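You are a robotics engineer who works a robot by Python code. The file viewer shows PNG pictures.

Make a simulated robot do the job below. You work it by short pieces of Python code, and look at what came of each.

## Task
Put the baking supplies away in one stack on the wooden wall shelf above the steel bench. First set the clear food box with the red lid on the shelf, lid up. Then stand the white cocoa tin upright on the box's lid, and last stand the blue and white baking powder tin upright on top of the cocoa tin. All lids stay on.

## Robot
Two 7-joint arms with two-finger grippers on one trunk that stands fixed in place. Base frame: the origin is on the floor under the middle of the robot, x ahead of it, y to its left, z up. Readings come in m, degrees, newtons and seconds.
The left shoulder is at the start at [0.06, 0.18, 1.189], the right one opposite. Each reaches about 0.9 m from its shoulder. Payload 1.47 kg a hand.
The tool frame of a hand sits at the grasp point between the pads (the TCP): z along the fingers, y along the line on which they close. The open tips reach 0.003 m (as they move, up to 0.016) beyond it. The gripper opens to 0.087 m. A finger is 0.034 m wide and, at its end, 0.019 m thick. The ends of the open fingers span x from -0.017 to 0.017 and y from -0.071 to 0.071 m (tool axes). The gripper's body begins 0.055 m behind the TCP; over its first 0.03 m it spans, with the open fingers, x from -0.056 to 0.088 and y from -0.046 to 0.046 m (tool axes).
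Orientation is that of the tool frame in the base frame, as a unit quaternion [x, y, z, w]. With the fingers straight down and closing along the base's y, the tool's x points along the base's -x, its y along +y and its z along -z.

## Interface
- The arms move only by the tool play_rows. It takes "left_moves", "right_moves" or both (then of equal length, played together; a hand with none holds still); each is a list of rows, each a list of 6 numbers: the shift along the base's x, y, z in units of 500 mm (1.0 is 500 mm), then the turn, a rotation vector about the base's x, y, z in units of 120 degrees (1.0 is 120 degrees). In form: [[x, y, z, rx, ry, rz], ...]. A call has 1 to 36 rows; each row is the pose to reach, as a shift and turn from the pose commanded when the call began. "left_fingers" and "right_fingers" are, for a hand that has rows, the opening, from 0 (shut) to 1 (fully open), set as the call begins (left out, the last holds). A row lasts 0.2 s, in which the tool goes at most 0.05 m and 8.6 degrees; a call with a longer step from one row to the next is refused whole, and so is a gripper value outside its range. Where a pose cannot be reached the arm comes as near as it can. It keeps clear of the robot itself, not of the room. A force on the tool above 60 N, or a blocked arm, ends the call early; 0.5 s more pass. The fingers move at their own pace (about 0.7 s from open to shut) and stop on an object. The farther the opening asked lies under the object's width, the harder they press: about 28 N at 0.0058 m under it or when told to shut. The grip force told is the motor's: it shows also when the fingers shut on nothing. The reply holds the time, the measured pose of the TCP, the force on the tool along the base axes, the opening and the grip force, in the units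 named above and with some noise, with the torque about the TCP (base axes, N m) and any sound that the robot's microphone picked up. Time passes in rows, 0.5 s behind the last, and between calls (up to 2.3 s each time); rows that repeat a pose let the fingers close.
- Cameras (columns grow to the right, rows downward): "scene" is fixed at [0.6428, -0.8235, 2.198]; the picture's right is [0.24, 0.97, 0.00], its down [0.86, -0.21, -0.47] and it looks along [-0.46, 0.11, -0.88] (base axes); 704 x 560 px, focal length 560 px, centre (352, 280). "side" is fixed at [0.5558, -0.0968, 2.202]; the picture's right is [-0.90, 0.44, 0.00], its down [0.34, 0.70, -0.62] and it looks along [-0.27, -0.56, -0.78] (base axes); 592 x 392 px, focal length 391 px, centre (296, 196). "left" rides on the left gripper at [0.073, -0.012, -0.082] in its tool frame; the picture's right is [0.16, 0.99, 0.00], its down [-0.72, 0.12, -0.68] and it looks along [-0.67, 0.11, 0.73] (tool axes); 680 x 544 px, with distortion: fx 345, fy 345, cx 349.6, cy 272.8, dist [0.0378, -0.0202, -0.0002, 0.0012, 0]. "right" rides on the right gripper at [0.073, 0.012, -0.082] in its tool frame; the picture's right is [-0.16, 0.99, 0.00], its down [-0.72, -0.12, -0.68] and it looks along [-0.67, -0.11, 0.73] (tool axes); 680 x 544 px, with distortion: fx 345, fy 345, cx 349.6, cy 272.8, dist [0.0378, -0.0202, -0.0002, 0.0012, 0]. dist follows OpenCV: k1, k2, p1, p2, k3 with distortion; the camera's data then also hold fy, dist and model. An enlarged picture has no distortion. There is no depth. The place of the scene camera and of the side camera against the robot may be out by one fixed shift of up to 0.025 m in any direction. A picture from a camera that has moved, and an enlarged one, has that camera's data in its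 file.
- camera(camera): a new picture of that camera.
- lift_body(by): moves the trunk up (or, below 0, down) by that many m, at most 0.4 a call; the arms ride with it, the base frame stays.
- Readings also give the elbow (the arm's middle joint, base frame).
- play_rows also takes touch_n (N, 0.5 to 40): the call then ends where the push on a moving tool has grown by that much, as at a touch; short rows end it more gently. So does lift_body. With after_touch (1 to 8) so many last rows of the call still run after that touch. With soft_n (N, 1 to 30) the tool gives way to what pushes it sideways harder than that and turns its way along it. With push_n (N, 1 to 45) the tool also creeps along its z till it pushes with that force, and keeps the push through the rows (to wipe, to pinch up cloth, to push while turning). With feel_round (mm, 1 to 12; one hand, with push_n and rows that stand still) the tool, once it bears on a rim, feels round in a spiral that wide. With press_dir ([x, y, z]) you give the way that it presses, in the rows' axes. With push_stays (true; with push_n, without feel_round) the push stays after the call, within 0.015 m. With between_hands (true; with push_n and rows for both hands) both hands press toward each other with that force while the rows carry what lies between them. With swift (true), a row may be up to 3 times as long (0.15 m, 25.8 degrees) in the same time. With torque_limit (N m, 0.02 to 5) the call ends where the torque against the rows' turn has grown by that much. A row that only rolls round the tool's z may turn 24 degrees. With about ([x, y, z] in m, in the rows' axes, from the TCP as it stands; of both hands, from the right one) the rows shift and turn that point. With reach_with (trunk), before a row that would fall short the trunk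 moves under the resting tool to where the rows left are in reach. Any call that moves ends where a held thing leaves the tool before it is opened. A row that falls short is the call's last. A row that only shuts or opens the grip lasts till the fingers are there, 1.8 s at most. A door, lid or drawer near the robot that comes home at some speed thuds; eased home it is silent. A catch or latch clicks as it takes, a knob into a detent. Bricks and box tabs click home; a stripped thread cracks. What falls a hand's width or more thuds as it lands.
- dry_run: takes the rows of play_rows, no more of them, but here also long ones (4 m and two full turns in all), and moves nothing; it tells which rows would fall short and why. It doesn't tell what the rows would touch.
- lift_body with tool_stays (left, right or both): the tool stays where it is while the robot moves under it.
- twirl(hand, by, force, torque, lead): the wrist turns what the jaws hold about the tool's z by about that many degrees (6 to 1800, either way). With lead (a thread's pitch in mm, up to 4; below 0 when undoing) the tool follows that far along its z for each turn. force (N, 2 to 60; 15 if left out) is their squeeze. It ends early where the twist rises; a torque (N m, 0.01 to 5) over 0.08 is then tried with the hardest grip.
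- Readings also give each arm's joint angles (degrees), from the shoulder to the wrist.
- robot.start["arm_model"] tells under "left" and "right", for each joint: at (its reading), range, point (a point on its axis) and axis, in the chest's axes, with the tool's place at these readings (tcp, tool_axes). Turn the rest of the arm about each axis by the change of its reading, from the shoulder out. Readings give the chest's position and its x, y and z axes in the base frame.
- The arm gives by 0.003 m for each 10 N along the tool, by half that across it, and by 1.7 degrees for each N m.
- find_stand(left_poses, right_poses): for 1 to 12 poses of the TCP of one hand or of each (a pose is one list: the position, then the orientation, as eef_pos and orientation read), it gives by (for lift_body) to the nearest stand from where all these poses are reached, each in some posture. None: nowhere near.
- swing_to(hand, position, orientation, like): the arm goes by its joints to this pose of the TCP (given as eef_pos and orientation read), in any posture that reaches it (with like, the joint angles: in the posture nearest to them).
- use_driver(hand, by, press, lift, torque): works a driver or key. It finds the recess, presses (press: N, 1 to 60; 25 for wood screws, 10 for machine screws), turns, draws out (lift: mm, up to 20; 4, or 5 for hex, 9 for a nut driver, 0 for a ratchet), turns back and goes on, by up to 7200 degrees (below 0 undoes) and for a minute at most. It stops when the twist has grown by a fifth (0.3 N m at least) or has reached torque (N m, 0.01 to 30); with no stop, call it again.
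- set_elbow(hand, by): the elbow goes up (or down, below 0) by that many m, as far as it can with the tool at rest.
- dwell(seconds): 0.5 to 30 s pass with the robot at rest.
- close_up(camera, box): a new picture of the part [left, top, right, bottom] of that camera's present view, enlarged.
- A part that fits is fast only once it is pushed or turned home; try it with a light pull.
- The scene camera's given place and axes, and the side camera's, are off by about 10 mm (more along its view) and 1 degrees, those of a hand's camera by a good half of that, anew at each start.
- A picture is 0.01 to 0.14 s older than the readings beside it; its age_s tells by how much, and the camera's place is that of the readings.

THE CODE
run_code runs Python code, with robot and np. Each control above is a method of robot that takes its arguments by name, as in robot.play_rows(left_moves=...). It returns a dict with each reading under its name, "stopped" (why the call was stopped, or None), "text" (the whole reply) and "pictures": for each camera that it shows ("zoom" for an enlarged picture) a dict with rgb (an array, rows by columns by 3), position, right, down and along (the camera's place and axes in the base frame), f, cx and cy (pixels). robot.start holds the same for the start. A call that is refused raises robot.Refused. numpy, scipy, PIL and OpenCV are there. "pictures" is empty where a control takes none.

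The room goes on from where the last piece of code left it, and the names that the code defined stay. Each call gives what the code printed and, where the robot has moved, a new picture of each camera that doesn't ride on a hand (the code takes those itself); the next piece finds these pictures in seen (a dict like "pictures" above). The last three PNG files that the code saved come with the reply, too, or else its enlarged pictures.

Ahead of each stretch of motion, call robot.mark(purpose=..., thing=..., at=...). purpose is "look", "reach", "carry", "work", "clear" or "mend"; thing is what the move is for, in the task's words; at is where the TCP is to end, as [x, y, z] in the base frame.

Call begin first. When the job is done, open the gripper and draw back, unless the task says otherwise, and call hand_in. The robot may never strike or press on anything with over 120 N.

Request:
begin()

```text
The code runs in /workdir/runs/start0.
clock: 0.0
left_eef_pos: [0.3213, -0.0033, 1.5286]
left_orientation: [0.0, 1.0, 0.0, 0.0]
left_ft_force: [-0.2, 0.0, 1.2]
left_moment: [-0.03, 0.0, 0.01]
left_opening: 0.0867
left_grip_force: 0.0
left_joint angles: [-70.1, 13.2, -21.9, 68.3, -9.2, 114.3, 45.4]
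left_elbow: [0.1119, 0.2011, 1.5474]
right_eef_pos: [0.2314, -0.3188, 1.5302]
right_orientation: [0.0, 1.0, 0.0, 0.001]
right_ft_force: [-0.1, 0.1, -0.1]
right_moment: [0.02, 0.01, -0.02]
right_opening: 0.0868
right_grip_force: 0.1
right_joint angles: [77.2, -37.0, 29.1, 82.3, 5.0, 114.9, -48.1]
right_elbow: [0.0331, -0.1055, 1.5456]
trunk travel left (down, up): [-0.188, 0.042]
chest position: [0.0311, -0.0005, 1.1884]
chest axes: [[1.0, 0.0, 0.0], [0.0, 1.0, 0.0], [0.0, 0.0, 1.0]]
at 0 s; pictures: scene, side
```

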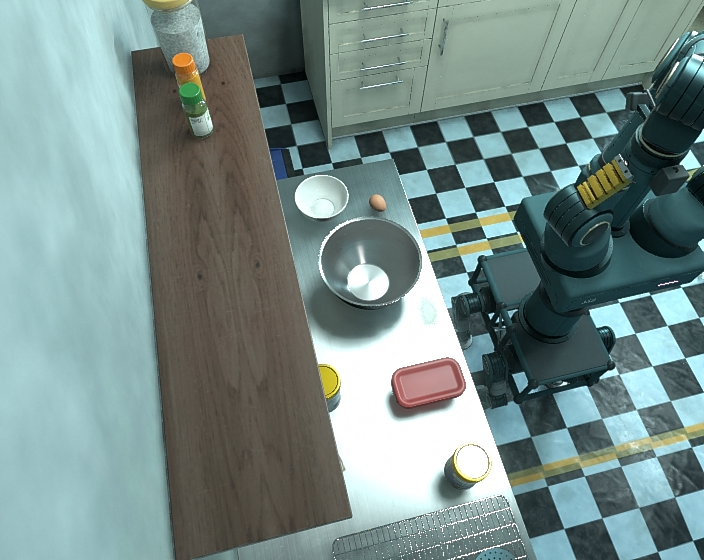

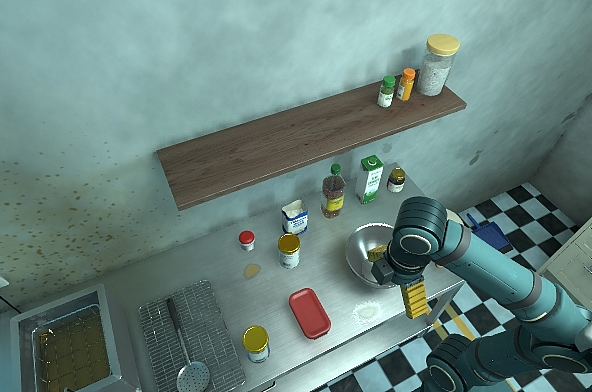

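```python
from PIL import Image
s=robot.start
print(s.keys())
for k,v in s['pictures'].items():
    print(k,{a:b for a,b in v.items() if a!='rgb'})
print(s['arm_model'])
def save(p,n): Image.fromarray(p['rgb']).save(n)
z1=robot.close_up(camera='side',box=[220,215,350,375]);print(z1['text']); 
print({a:b for a,b in z1['pictures']['zoom'].items() if a!='rgb'})
z2=robot.close_up(camera='scene',box=[300,330,520,510])
save(z1['pictures']['zoom'],'a.png');save(z2['pictures']['zoom'],'b.png')
```

```text
dict_keys(['stopped', 'text', 'clock', 'left_eef_pos', 'left_orientation', 'left_ft_force', 'left_moment', 'left_opening', 'left_grip_force', 'left_joint angles', 'left_elbow', 'right_eef_pos', 'right_orientation', 'right_ft_force', 'right_moment', 'right_opening', 'right_grip_force', 'right_joint angles', 'right_elbow', 'trunk travel left (down, up)', 'chest position', 'chest axes', 'pictures', 'arm_model'])
scene {'position': array([ 0.6428, -0.8235,  2.198 ]), 'right': array([0.2351, 0.972 , 0.    ]), 'down': array([ 0.8573, -0.2074, -0.4711]), 'along': array([-0.4579,  0.1108, -0.8821]), 'f': 559.6, 'cx': 352.0, 'cy': 280.0, 'age_s': 0.107}
right {'position': array([ 0.1576, -0.3077,  1.6114]), 'right': array([ 1.574e-01,  9.875e-01, -3.000e-04]), 'down': array([ 0.7241, -0.1152,  0.6801]), 'along': array([ 0.6715, -0.1072, -0.7332]), 'f': 345.0, 'cx': 349.6, 'cy': 272.8, 'fy': 345.0, 'dist': array([ 0.0378, -0.0202, -0.0002,  0.0012,  0.    ]), 'model': 'radial', 'age_s': 0.022}
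left {'position': array([ 0.2488, -0.0146,  1.6115]), 'right': array([-1.591e-01,  9.873e-01,  4.000e-04]), 'down': array([0.7231, 0.1163, 0.6808]), 'along': array([ 0.6722,  0.1086, -0.7324]), 'f': 345.0, 'cx': 349.6, 'cy': 272.8, 'fy': 345.0, 'dist': array([ 0.0378, -0.0202, -0.0002,  0.0012,  0.    ]), 'model': 'radial', 'age_s': 0.039}
side {'position': array([ 0.5558, -0.0968,  2.202 ]), 'right': array([-0.8994,  0.4372,  0.    ]), 'down': array([ 0.3417,  0.703 , -0.6238]), 'along': array([-0.2727, -0.561 , -0.7816]), 'f': 391.4, 'cx': 296.0, 'cy': 196.0, 'age_s': 0.125}
{'left': {'at': [-70.12, 13.22, -21.94, 68.25, -9.17, 114.25, 45.39], 'range': [[-129.0, 129.0], [-84.0, 118.0], [-147.0, 147.0], [2.0, 147.0], [-164.0, 164.0], [-115.0, 115.0], [-172.0, 172.0]], 'point': [[0.03, 0.1229, -0.1556], [0.03, 0.1797, 0.0], [0.0385, 0.1941, 0.1079], [0.083, 0.1995, 0.3615], [0.1454, 0.1448, 0.4395], [0.2917, -0.0034, 0.5335], [0.2917, -0.0035, 0.4635]], 'axis': [[0.0, 0.3429, 0.9394], [0.9404, 0.3194, -0.1166], [-0.0777, -0.1319, -0.9882], [0.7487, 0.6468, -0.1452], [-0.6403, 0.6488, -0.4112], [0.7118, 0.7024, 0.0], [-0.0003, 0.0003, 1.0]], 'slides': [False, False, False, False, False, False, False], 'tcp': [0.2918, -0.0035, 0.3411], 'tool_axes': [[-1.0, -0.0003, -0.0003], [-0.0003, 1.0, -0.0003], [0.0003, -0.0003, -1.0]]}, 'right': {'at': [77.22, -36.97, 29.11, 82.29, 4.96, 114.94, -48.14], 'range': [[-129.0, 129.0], [-84.0, 118.0], [-147.0, 147.0], [2.0, 147.0], [-164.0, 164.0], [-115.0, 115.0], [-172.0, 172.0]], 'point': [[0.03, -0.1229, -0.1556], [0.03, -0.1797, 0.0], [0.0155, -0.1495, 0.1039], [0.0052, -0.1059, 0.3576], [0.0621, -0.1645, 0.4368], [0.2004, -0.3187, 0.5332], [0.2004, -0.3187, 0.4632]], 'axis': [[0.0, 0.3429, -0.9394], [0.9752, 0.2078, 0.0759], [-0.133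, 0.2769, 0.9517], [0.7661, 0.6379, -0.0785], [0.6053, -0.6749, 0.422], [0.7445, 0.6676, -0.0001], [0.0001, -0.0004, -1.0]], 'slides': [False, False, False, False, False, False, False], 'tcp': [0.2005, -0.3188, 0.3408], 'tool_axes': [[-1.0, -0.0005, -0.0001], [-0.0005, 1.0, -0.0004], [0.0001, -0.0004, -1.0]]}}
2.45 times; it has an f, cx and cy of its own
{'position': array([ 0.5558, -0.0968,  2.202 ]), 'right': array([-0.8994,  0.4372,  0.    ]), 'down': array([ 0.3417,  0.703 , -0.6238]), 'along': array([-0.2727, -0.561 , -0.7816]), 'f': 958.8, 'cx': 322.9, 'cy': -46.6, 'age_s': 0.125}
at 0 s; pictures: a.png, b.png
```

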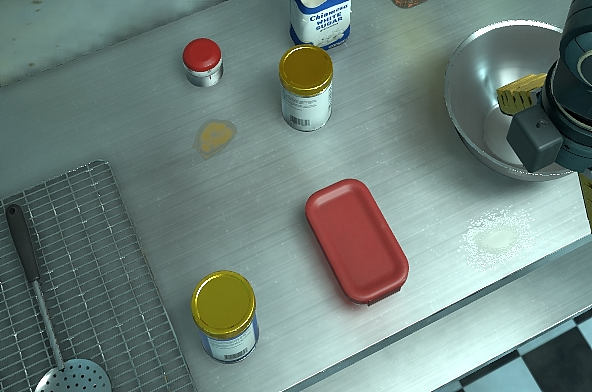

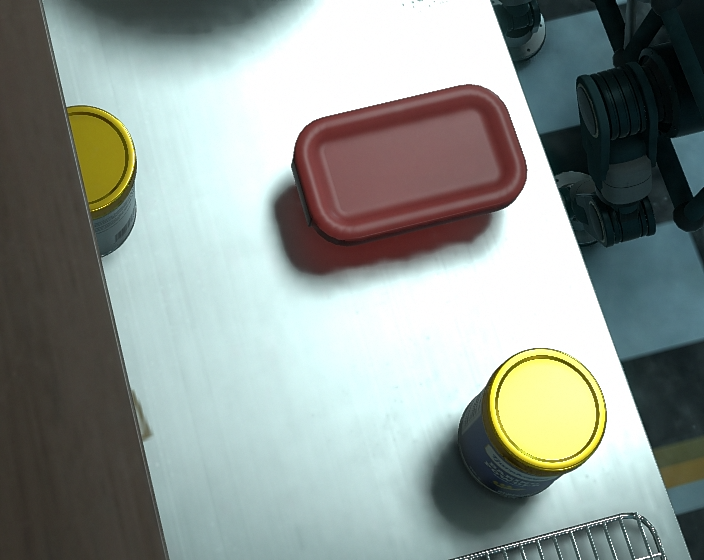

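```python
def zoom(cam,box,n):
    p=robot.close_up(camera=cam,box=box)['pictures']['zoom']; save(p,n); return p
zA=zoom('side',[255,225,325,275],'a.png')
zB=zoom('side',[225,320,295,370],'b.png')
zC=zoom('side',[265,280,360,345],'c.png')
```

```text
at 0 s; pictures: a.png, b.png, c.png
```

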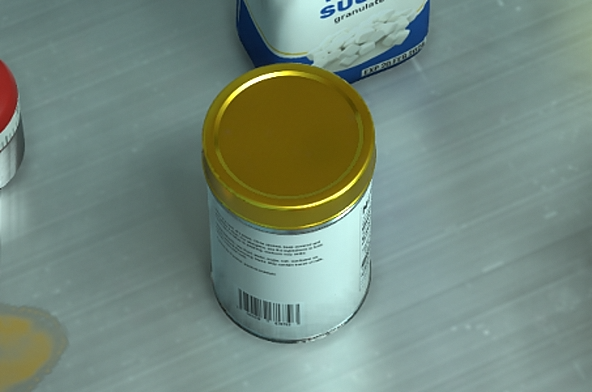

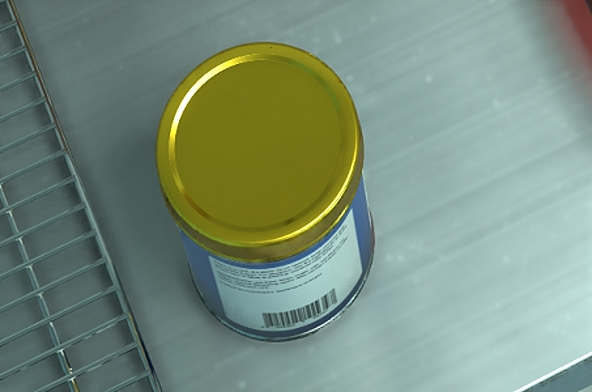

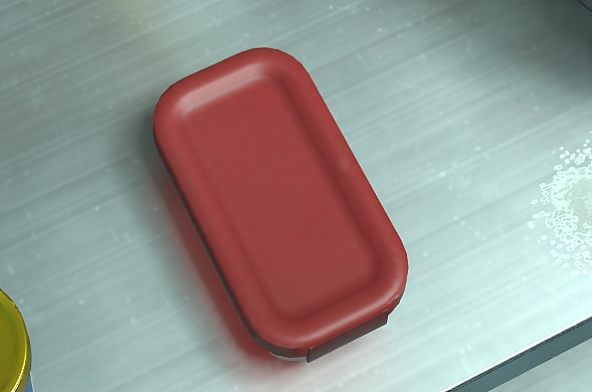

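```python
pR=robot.camera(camera='right')['pictures']['right'];save(pR,'r.png')
pL=robot.camera(camera='left')['pictures']['left'];save(pL,'l.png')
```

```text
at 0 s; pictures: r.png, l.png
```

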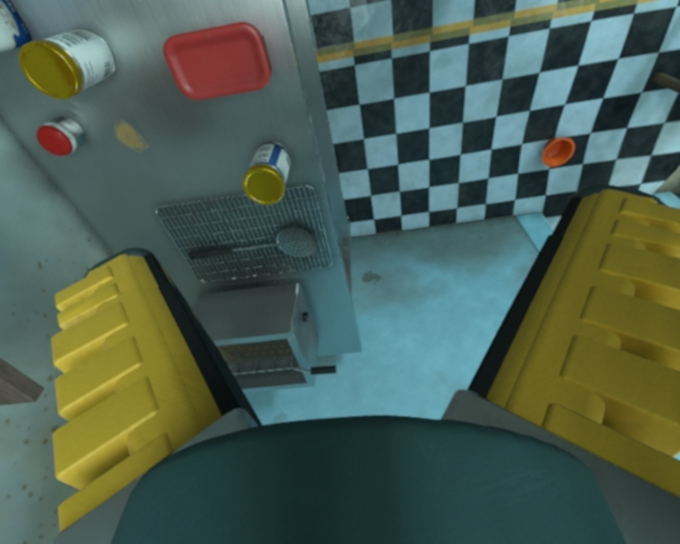

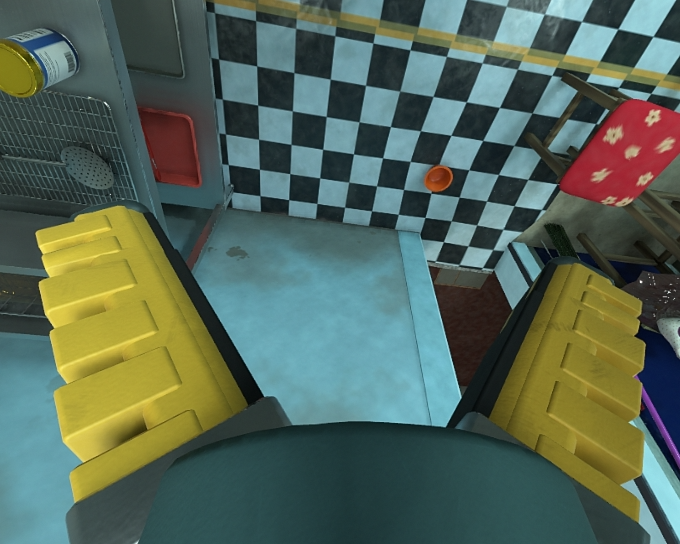

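```python
import cv2
from scipy.spatial.transform import Rotation as Rot
np.set_printoptions(precision=4,suppress=True)
def ray(p,u,v):
    if p.get('dist') is not None:
        K=np.array([[p['f'],0,p['cx']],[0,p.get('fy',p['f']),p['cy']],[0,0,1]])
        x,y=cv2.undistortPoints(np.array([[[u,v]]],float),K,np.array(p['dist']))[0,0]
    else: x=(u-p['cx'])/p['f'];y=(v-p['cy'])/p['f']
    d=x*np.array(p['right'])+y*np.array(p['down'])+np.array(p['along'])
    return np.array(p['position']),d/np.linalg.norm(d)
def proj(p,X):
    X=np.atleast_2d(X)-np.array(p['position'])
    c=np.stack([X@p['right'],X@p['down'],X@p['along']],1)
    K=np.array([[p['f'],0,p['cx']],[0,p.get('fy',p['f']),p['cy']],[0,0,1]])
    d=np.array(p['dist']) if p.get('dist') is not None else np.zeros(5)
    return cv2.projectPoints(c,np.zeros(3),np.zeros(3),K,d)[0][:,0]
def tri(*obs):
    A=np.zeros((3,3));b=np.zeros(3);R=[]
    for p,u,v in obs:
        o,d=ray(p,u,v);M=np.eye(3)-np.outer(d,d);A+=M;b+=M@o;R.append((o,M))
    X=np.linalg.solve(A,b)
    return X,[round(float(np.linalg.norm(M@(X-o))),4) for o,M in R]
def onz(p,u,v,z):
    o,d=ray(p,u,v);return o+d*(z-o[2])/d[2]
S=s['pictures']['scene'];D=s['pictures']['side']
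print('cocoa top',tri((zA,289,135),(pR,50,68)))
print('bp top',tri((zB,259,141),(pR,264,185),(S,471,462),(pL,17,68)))
print('box top',tri((zC,281,195),(pR,217,61),(S,428.5,382)))
print('shelf near-end front corner',tri((D,177,205),(S,352,517)))
print('shelf far-end front corner',tri((D,467,103),(S,243,35)))
print('shelf near-end back corner',tri((D,157,150),(S,175,559)))
print('green cap',tri((D,389,79),(S,189,90)))
print('orange cap',tri((D,409,72),(S,182,59)))
print('small red tin',tri((D,246.5,236),(pR,55,141)))
Image.fromarray(S['rgb']).resize((1408,1120),Image.LANCZOS).save('a.png')
Image.fromarray(D['rgb']).resize((1480,980),Image.LANCZOS).save('b.png')
zR=zoom('right',[0,0,320,256],'c.png')
```

```text
cocoa top (array([ 0.2294, -0.8263,  0.9351]), [0.0099, 0.0099])
bp top (array([ 0.4839, -0.5316,  0.961 ]), [0.0044, 0.0084, 0.0082, 0.0048])
box top (array([ 0.2757, -0.5541,  0.8976]), [0.0065, 0.0147, 0.0088])
shelf near-end front corner (array([ 0.5674, -0.8062,  1.3684]), [0.0026, 0.0026])
shelf far-end front corner (array([-0.4349, -0.8082,  1.3656]), [0.003, 0.003])
shelf near-end back corner (array([ 0.5638, -1.0493,  1.3575]), [0.0002, 0.0002])
green cap (array([-0.1781, -0.9258,  1.4666]), [0.0047, 0.0047])
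orange cap (array([-0.2591, -0.93  ,  1.4671]), [0.0059, 0.0059])
small red tin (array([ 0.3572, -0.9567,  0.8823]), [0.0093, 0.0093])
at 0 s; pictures: a.png, b.png, c.png
```

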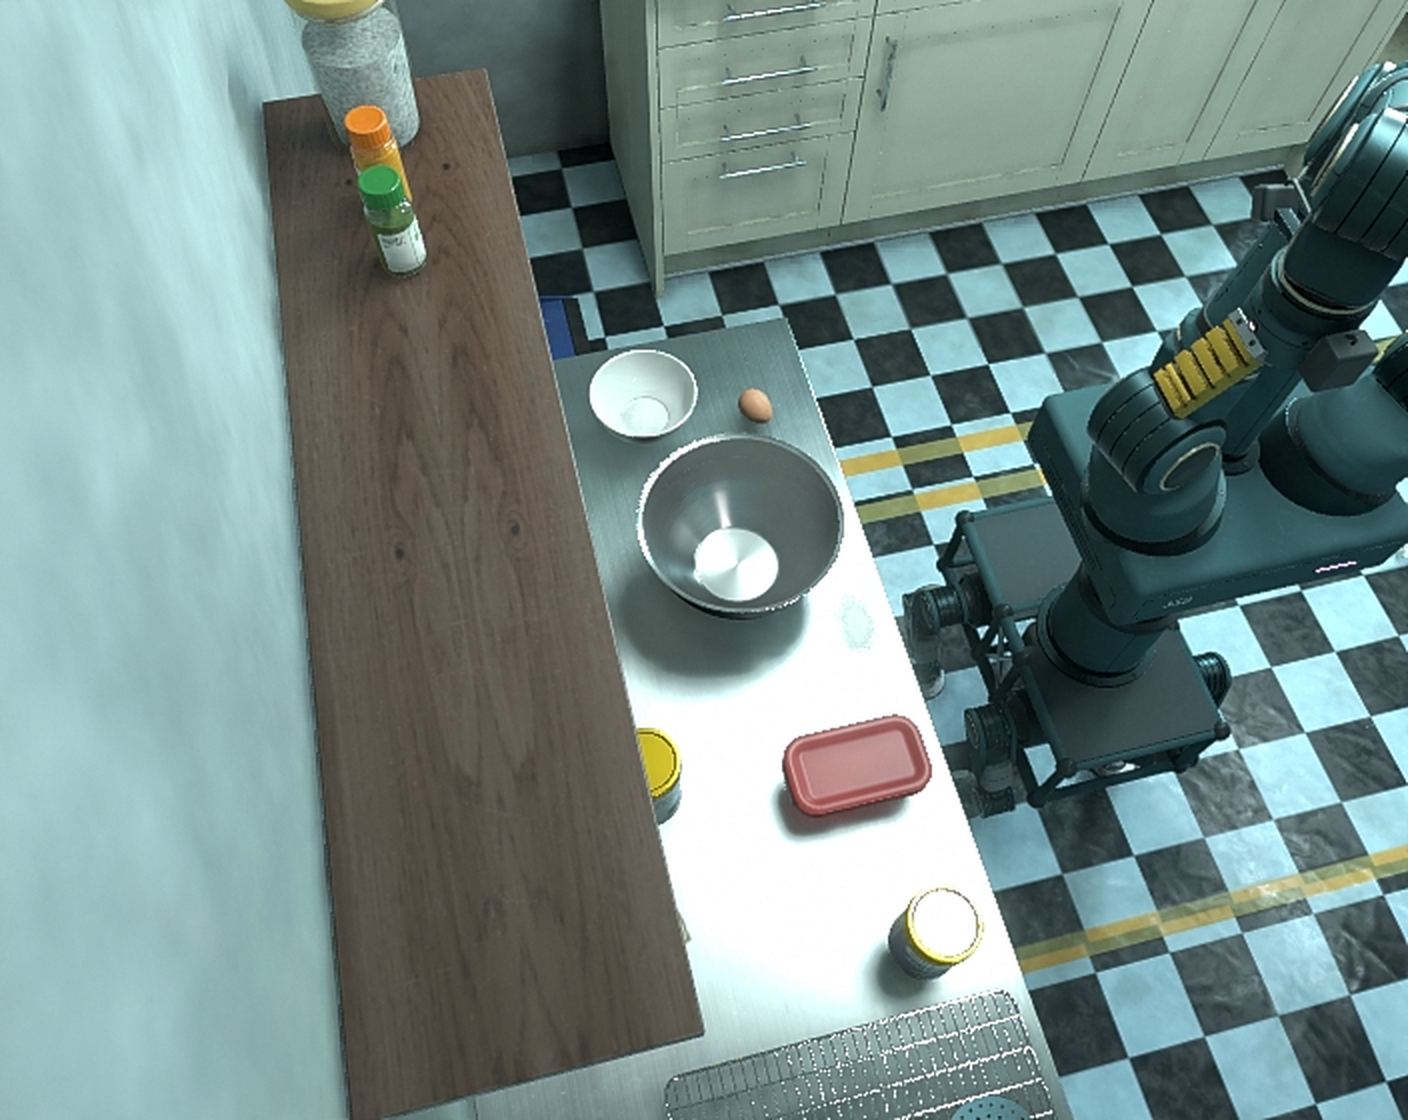

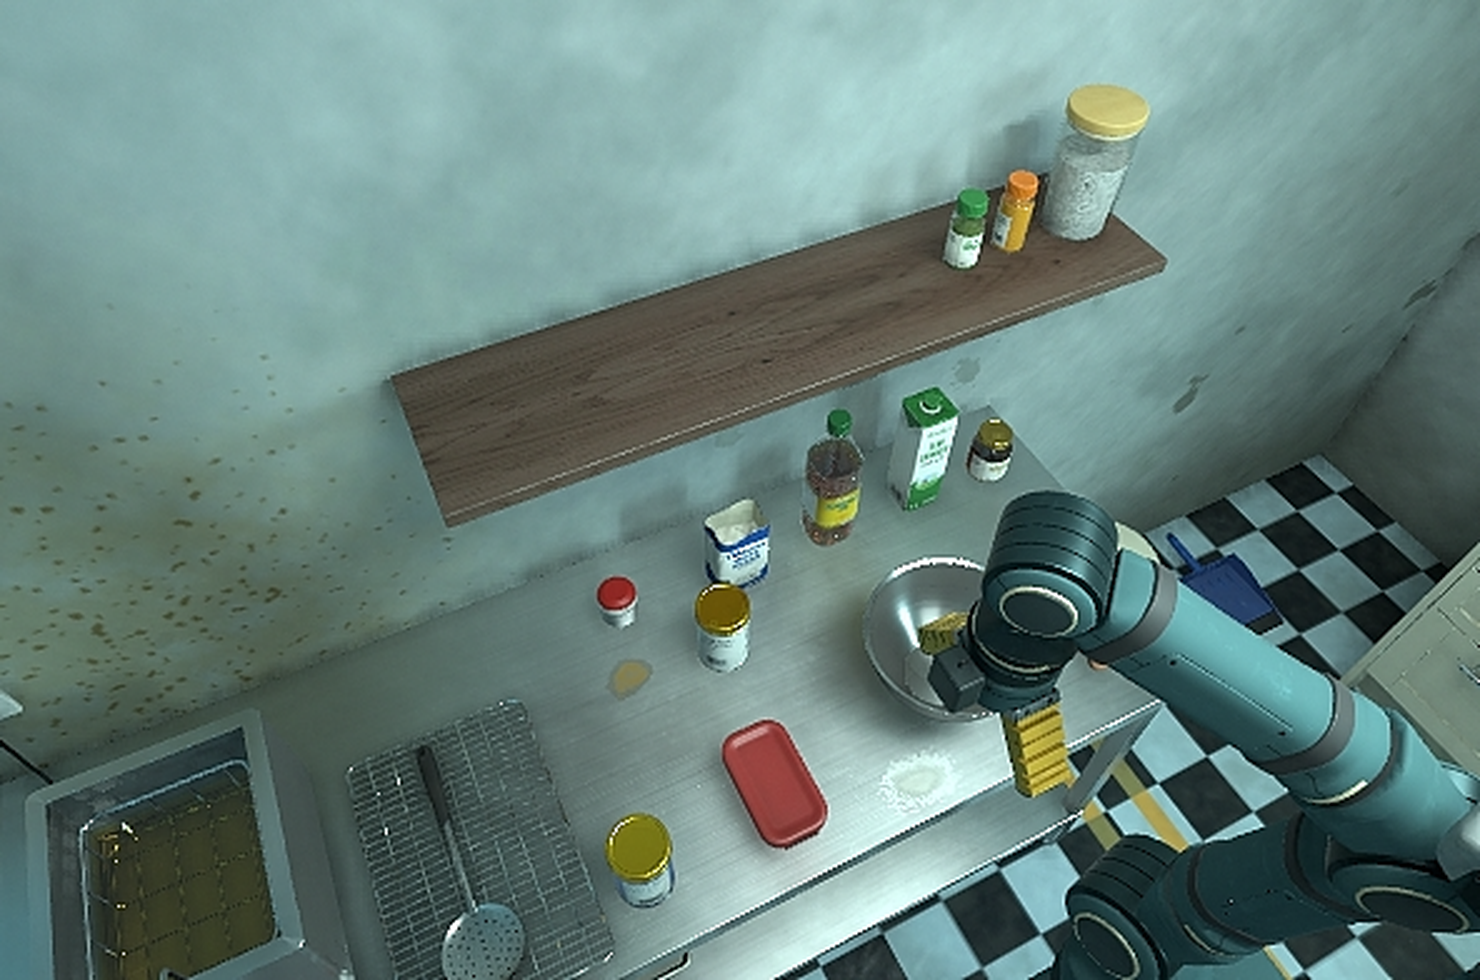

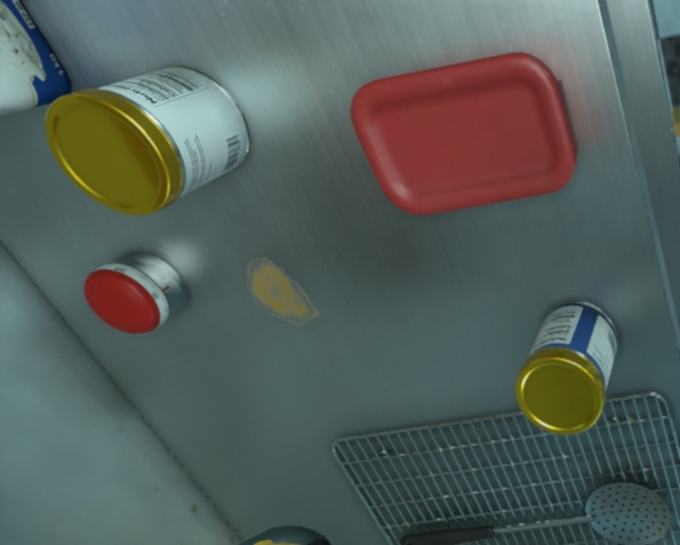

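```python
from PIL import ImageDraw
def zz(cam,box): return robot.close_up(camera=cam,box=box)['pictures']['zoom']
def mark(p,pts,n,scale=1):
    im=Image.fromarray(p['rgb']).resize((int(p['rgb'].shape[1]*scale),int(p['rgb'].shape[0]*scale)),Image.LANCZOS);d=ImageDraw.Draw(im)
    for u,v in proj(p,np.array(pts)):
        u=(u)*scale;v=(v)*scale
        d.ellipse([u-1.5,v-1.5,u+1.5,v+1.5],fill=(255,0,255))
    im.save(n)
ch=np.array(s['chest position'])
am=s['arm_model']['right']
tcp=np.array(s['right_eef_pos'])
pts=[ch+np.array(q) for q in am['point']]+[tcp,pR['position']]+[tcp+np.array([a,b,-0.003]) for a in(-.017,.017) for b in (-.071,-.0435,.0435,.071)]
g1=zz('side',[340,185,490,335]);mark(g1,pts,'a.png',2)
g2=zz('scene',[540,20,704,260]);mark(g2,pts,'b.png',1.6)
```

```text
at 0 s; pictures: a.png, b.png
```

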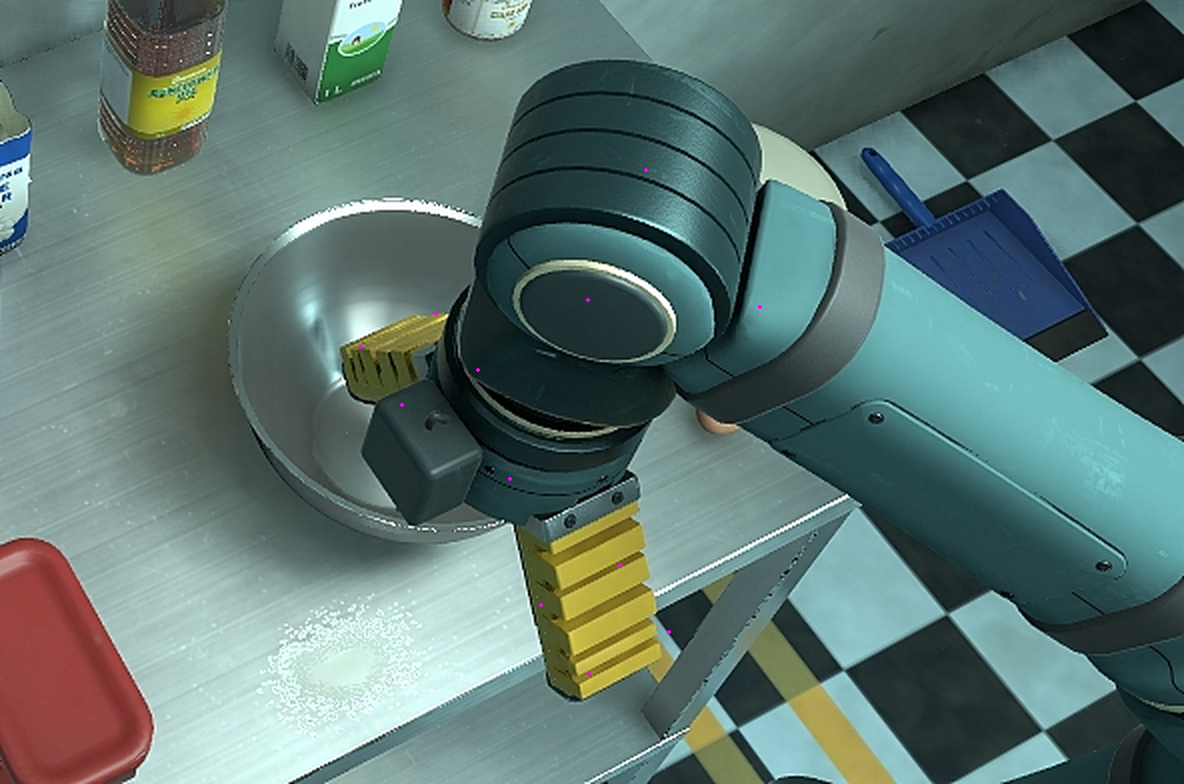

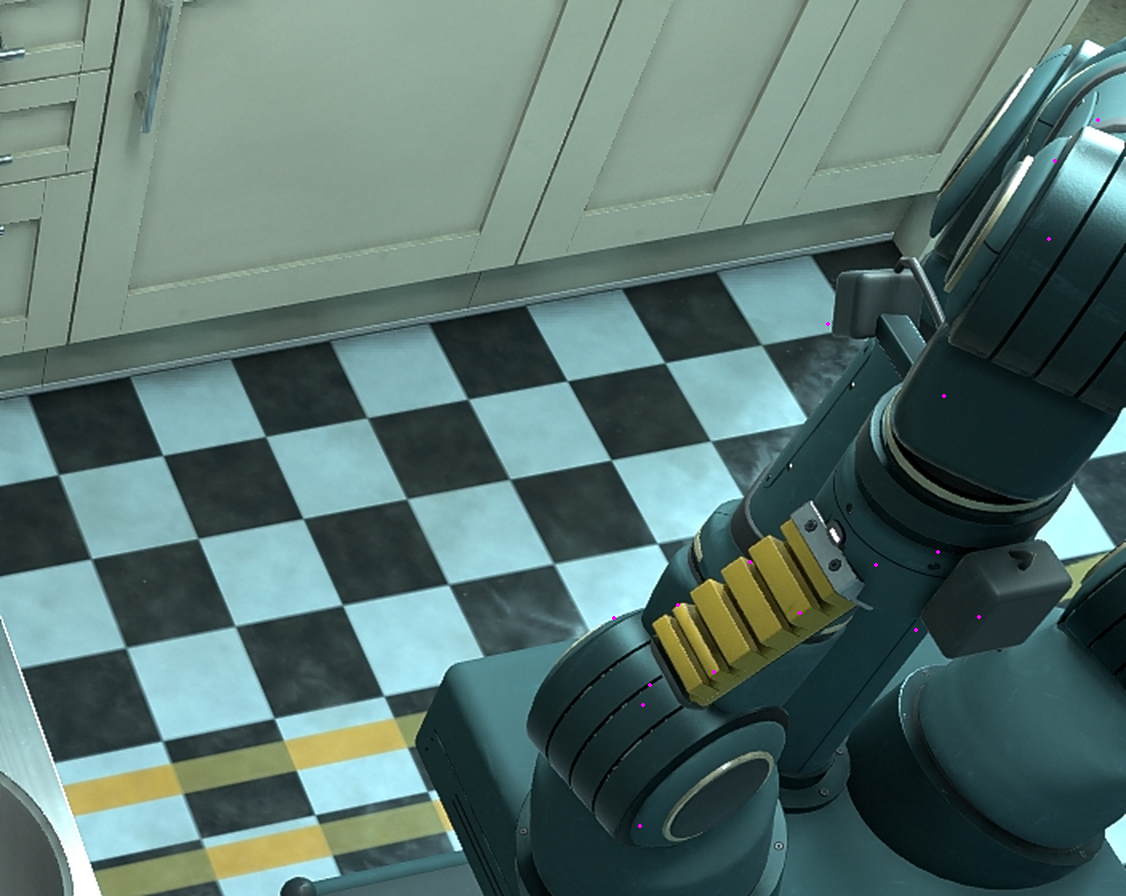

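```python
bS=zz('scene',[370,335,487,428]);save(bS,'a.png')
bR=zz('right',[160,15,275,107]);save(bR,'b.png')
tS=zz('scene',[410,425,527,518]);save(tS,'c.png')
for p in (bS,bR,tS,zA,zB,zC,zR): print({a:b for a,b in p.items() if a!='rgb'})
```

```text
{'position': array([ 0.6428, -0.8235,  2.198 ]), 'right': array([0.2351, 0.972 , 0.    ]), 'down': array([ 0.8573, -0.2074, -0.4711]), 'along': array([-0.4579,  0.1108, -0.8821]), 'f': 3367.0, 'cx': -108.3, 'cy': -330.7, 'age_s': 0.107}
{'position': array([ 0.1576, -0.3077,  1.6114]), 'right': array([ 0.1574,  0.9875, -0.0003]), 'down': array([ 0.7241, -0.1152,  0.6801]), 'along': array([ 0.6715, -0.1072, -0.7332]), 'f': 2064.9, 'cx': 1121.2, 'cy': 1522.1, 'age_s': 0.022}
{'position': array([ 0.6428, -0.8235,  2.198 ]), 'right': array([0.2351, 0.972 , 0.    ]), 'down': array([ 0.8573, -0.2074, -0.4711]), 'along': array([-0.4579,  0.1108, -0.8821]), 'f': 3367.0, 'cx': -349.0, 'cy': -872.3, 'age_s': 0.107}
{'position': array([ 0.5558, -0.0968,  2.202 ]), 'right': array([-0.8994,  0.4372,  0.    ]), 'down': array([ 0.3417,  0.703 , -0.6238]), 'along': array([-0.2727, -0.561 , -0.7816]), 'f': 3068.2, 'cx': 343.0, 'cy': -227.4, 'age_s': 0.125}
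{'position': array([ 0.5558, -0.0968,  2.202 ]), 'right': array([-0.8994,  0.4372,  0.    ]), 'down': array([ 0.3417,  0.703 , -0.6238]), 'along': array([-0.2727, -0.561 , -0.7816]), 'f': 3068.2, 'cx': 578.2, 'cy': -972.2, 'age_s': 0.125}
{'position': array([ 0.5558, -0.0968,  2.202 ]), 'right': array([-0.8994,  0.4372,  0.    ]), 'down': array([ 0.3417,  0.703 , -0.6238]), 'along': array([-0.2727, -0.561 , -0.7816]), 'f': 2360.2, 'cx': 196.5, 'cy': -506.6, 'age_s': 0.125}
{'position': array([ 0.1576, -0.3077,  1.6114]), 'right': array([ 0.1574,  0.9875, -0.0003]), 'down': array([ 0.7241, -0.1152,  0.6801]), 'along': array([ 0.6715, -0.1072, -0.7332]), 'f': 735.6, 'cx': 742.5, 'cy': 579.2, 'age_s': 0.022}
at 0 s; pictures: a.png, b.png, c.png
```

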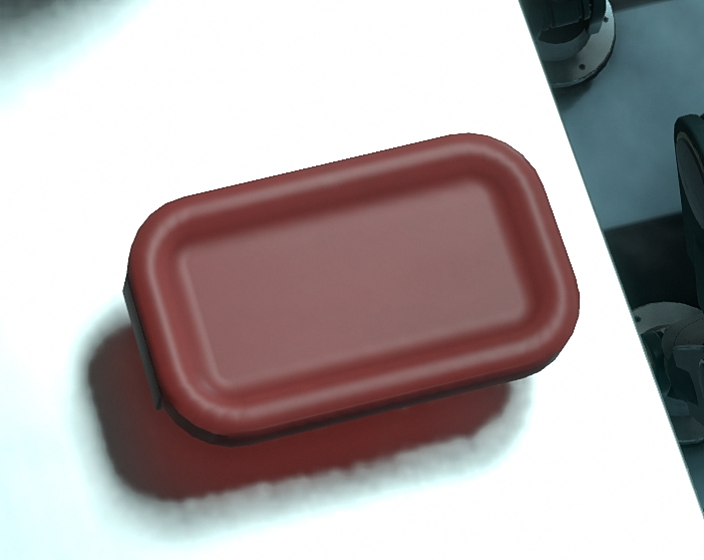

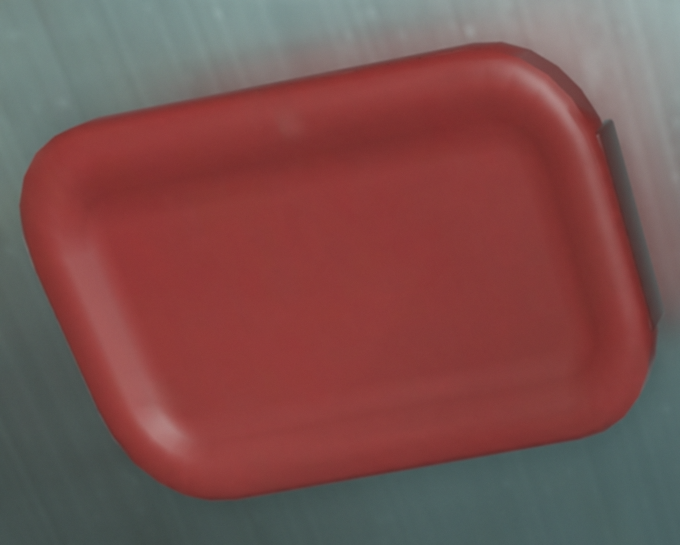

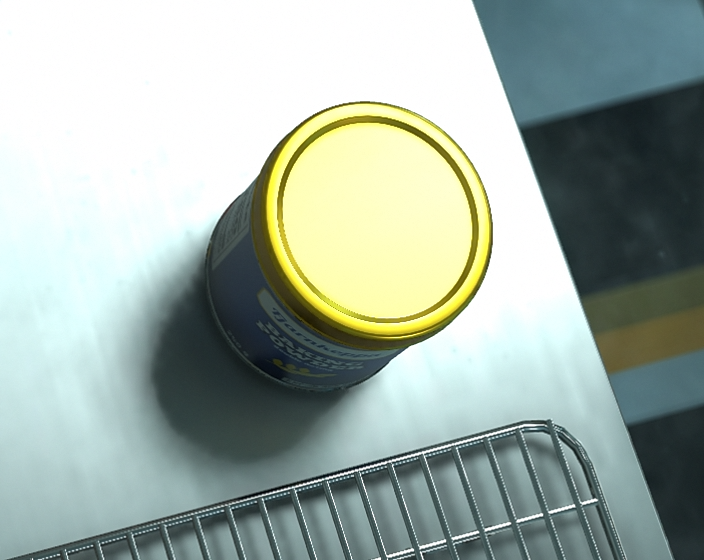

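```python
tR=zz('right',[215,128,330,220]);save(tR,'a.png')
cR=zz('right',[10,15,125,107]);save(cR,'b.png')
tL=zz('left',[0,15,125,115]);save(tL,'c.png')
```

```text
at 0 s; pictures: a.png, b.png, c.png
```

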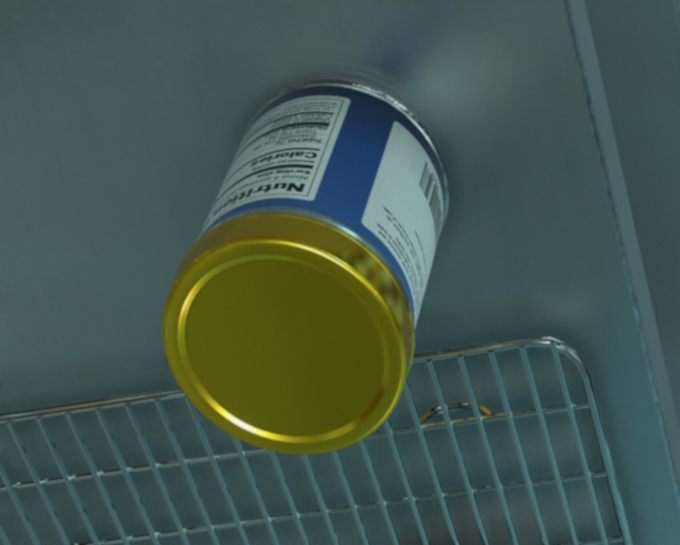

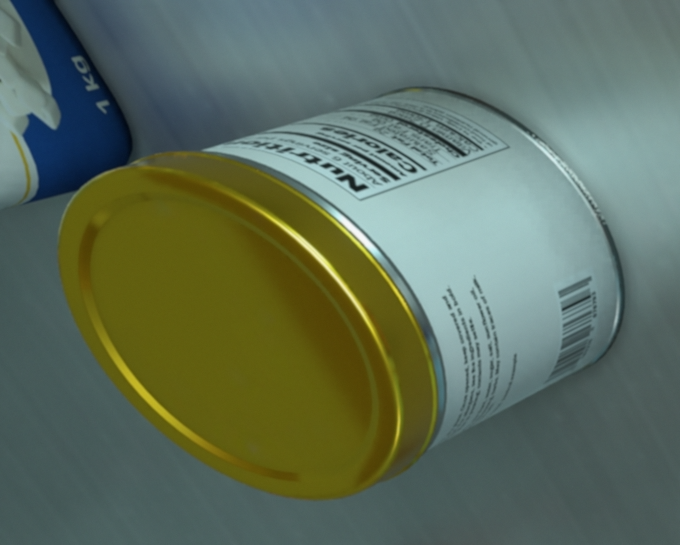

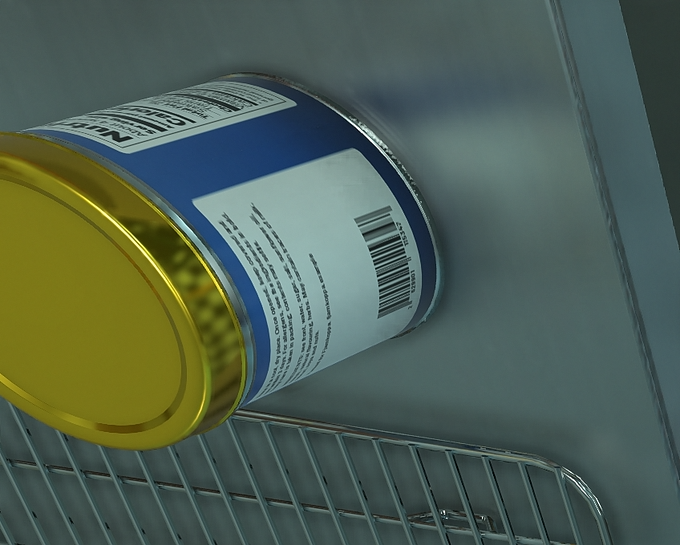

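```python
def ortho(p,z,x0,x1,y0,y1,res=0.0003,grid=0.01):
    xs=np.arange(x0,x1,res);ys=np.arange(y0,y1,res)
    XX,YY=np.meshgrid(xs,ys,indexing='ij')
    P=np.stack([XX.ravel(),YY.ravel(),np.full(XX.size,z)],1)
    Xc=P-np.array(p['position']);c=np.stack([Xc@p['right'],Xc@p['down'],Xc@p['along']],1)
    x=c[:,0]/c[:,2];y=c[:,1]/c[:,2]
    if p.get('dist') is not None:
        k1,k2,p1,p2,k3=p['dist'];r2=x*x+y*y;q=1+k1*r2+k2*r2*r2
        x,y=x*q+2*p1*x*y+p2*(r2+2*x*x),y*q+p1*(r2+2*y*y)+2*p2*x*y
    u=(p['f']*x+p['cx']).reshape(XX.shape).astype(np.float32);v=(p['f']*y+p['cy']).reshape(XX.shape).astype(np.float32)
    im=cv2.remap(p['rgb'],u,v,cv2.INTER_CUBIC)
    im=Image.fromarray(im);d=ImageDraw.Draw(im)
    for gx in np.arange(np.ceil(x0/grid)*grid,x1,grid):
        d.text((0,(gx-x0)/res-5),'%.2f'%gx,fill=(0,0,255))
        for gy in np.arange(np.ceil(y0/grid)*grid,y1,grid):
            a,b=(gy-y0)/res,(gx-x0)/res;d.ellipse([a-1,b-1,a+1,b+1],fill=(0,255,0))
    for gy in np.arange(np.ceil(y0/grid)*grid,y1,grid): d.text(((gy-y0)/res-12,0),'%.2f'%gy,fill=(0,0,255))
    return im
ortho(bS,0.9,0.19,0.36,-0.68,-0.44).save('a.png')
ortho(zC,0.9,0.19,0.36,-0.68,-0.44).save('b.png')
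ortho(bR,0.9,0.19,0.36,-0.68,-0.44).save('c.png')
```

```text
at 0 s; pictures: a.png, b.png, c.png
```

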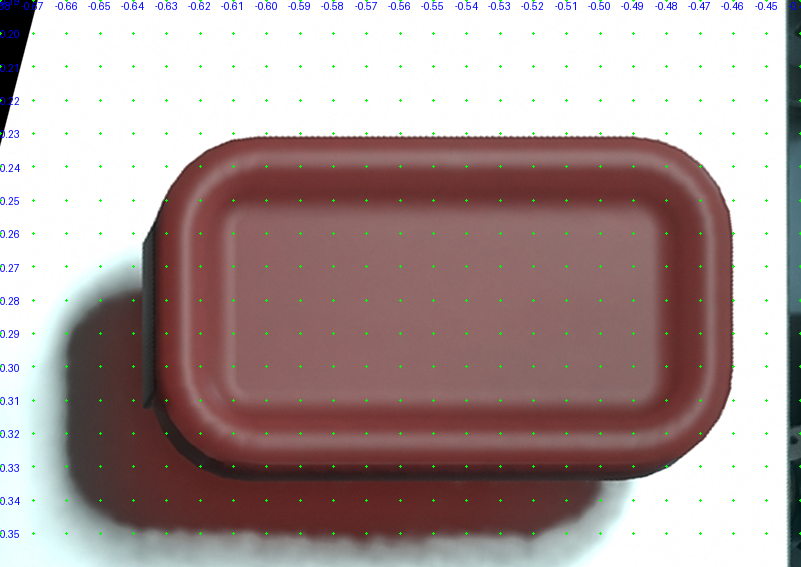

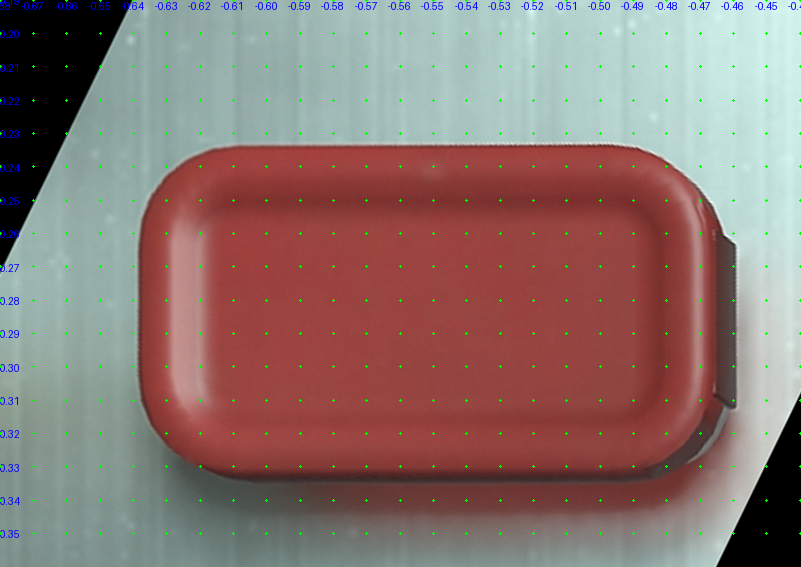

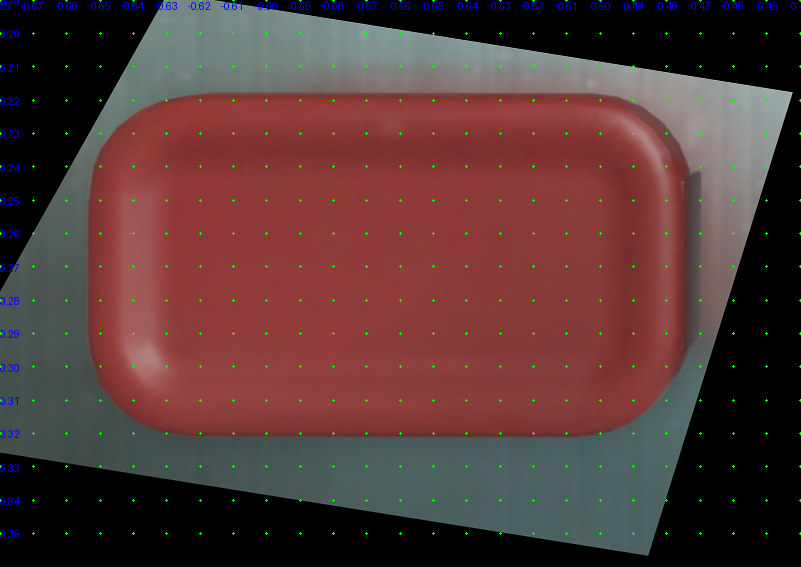

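```python
def toolcam(p,pos,quat):
    R=Rot.from_quat(quat).as_matrix()
    q=dict(p);q['position']=R.T@(np.array(p['position'])-np.array(pos))
    for k in('right','down','along'):q[k]=R.T@np.array(p[k])
    return q
def perm(q):  # new axes: X=-z_tool, Y=y_tool, Z=x_tool
    M=np.array([[0,0,-1],[0,1,0],[1,0,0]]);q=dict(q)
    for k in('position','right','down','along'):q[k]=M@q[k]
    return q
qL=perm(toolcam(pL,s['left_eef_pos'],s['left_orientation']))
qR=perm(toolcam(pR,s['right_eef_pos'],s['right_orientation']))
ortho(qL,0.017,-0.03,0.09,-0.1,0.1,res=0.0002).save('a.png')
ortho(qR,0.017,-0.03,0.09,-0.1,0.1,res=0.0002).save('b.png')
g3=zz('side',[360,235,450,325]);save(g3,'c.png')
```

```text
at 0 s; pictures: a.png, b.png, c.png
```

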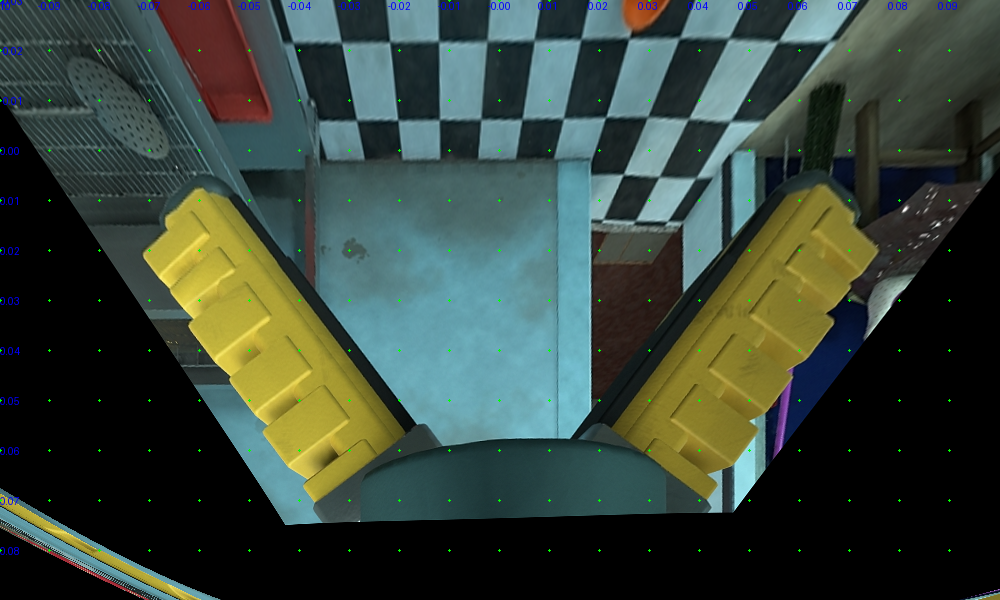

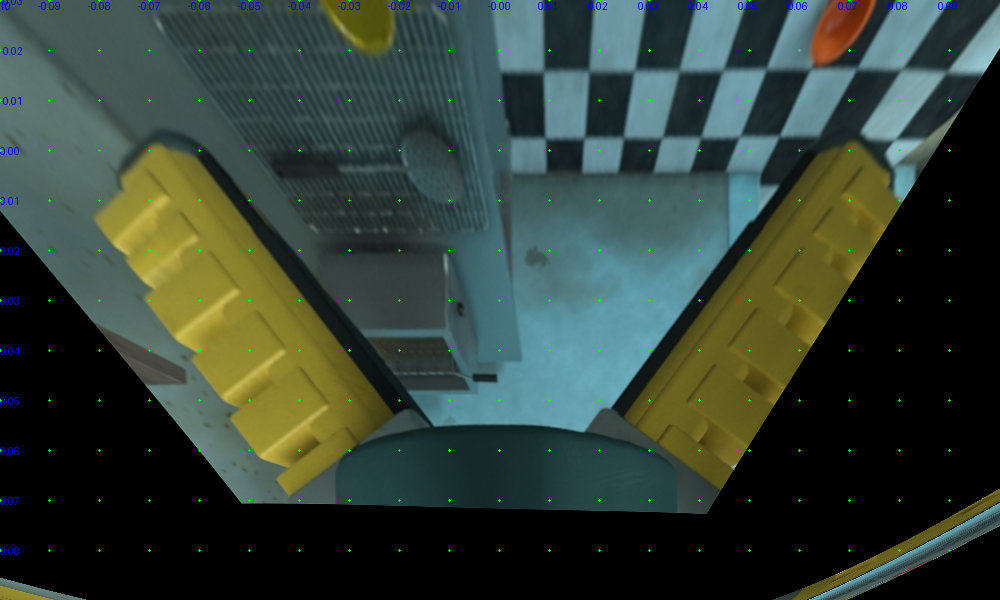

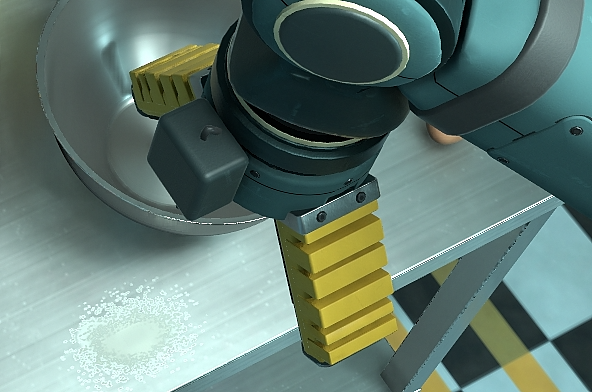

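```python
def tile(ps,n,cols=2):
    w=max(p['rgb'].shape[1] for p in ps);h=max(p['rgb'].shape[0] for p in ps)
    rows=(len(ps)+cols-1)//cols
    im=Image.new('RGB',(w*cols,h*rows))
    for i,p in enumerate(ps): im.paste(Image.fromarray(p['rgb']),((i%cols)*w,(i//cols)*h))
    im.save(n);print(n,w,h)
d1=zz('side',[130,142,228,215]);d2=zz('side',[400,60,498,125]);d3=zz('side',[205,222,303,287]);d4=zz('side',[260,100,358,165])
tile([d1,d2,d3,d4],'a.png')
s1=zz('scene',[290,467,407,560]);s2=zz('scene',[125,15,255,118]);s3=zz('scene',[170,225,287,318]);s4=zz('scene',[140,467,257,560])
tile([s1,s2,s3,s4],'b.png')
r1=zz('right',[30,90,155,190]);r2=zz('right',[0,335,115,427]);r3=zz('right',[140,180,340,300]);l1=zz('left',[0,85,160,213])
tile([r1,r2,r3,l1],'c.png')
```

```text
a.png 592 392
b.png 704 560
c.png 680 545
at 0 s; pictures: a.png, b.png, c.png
```

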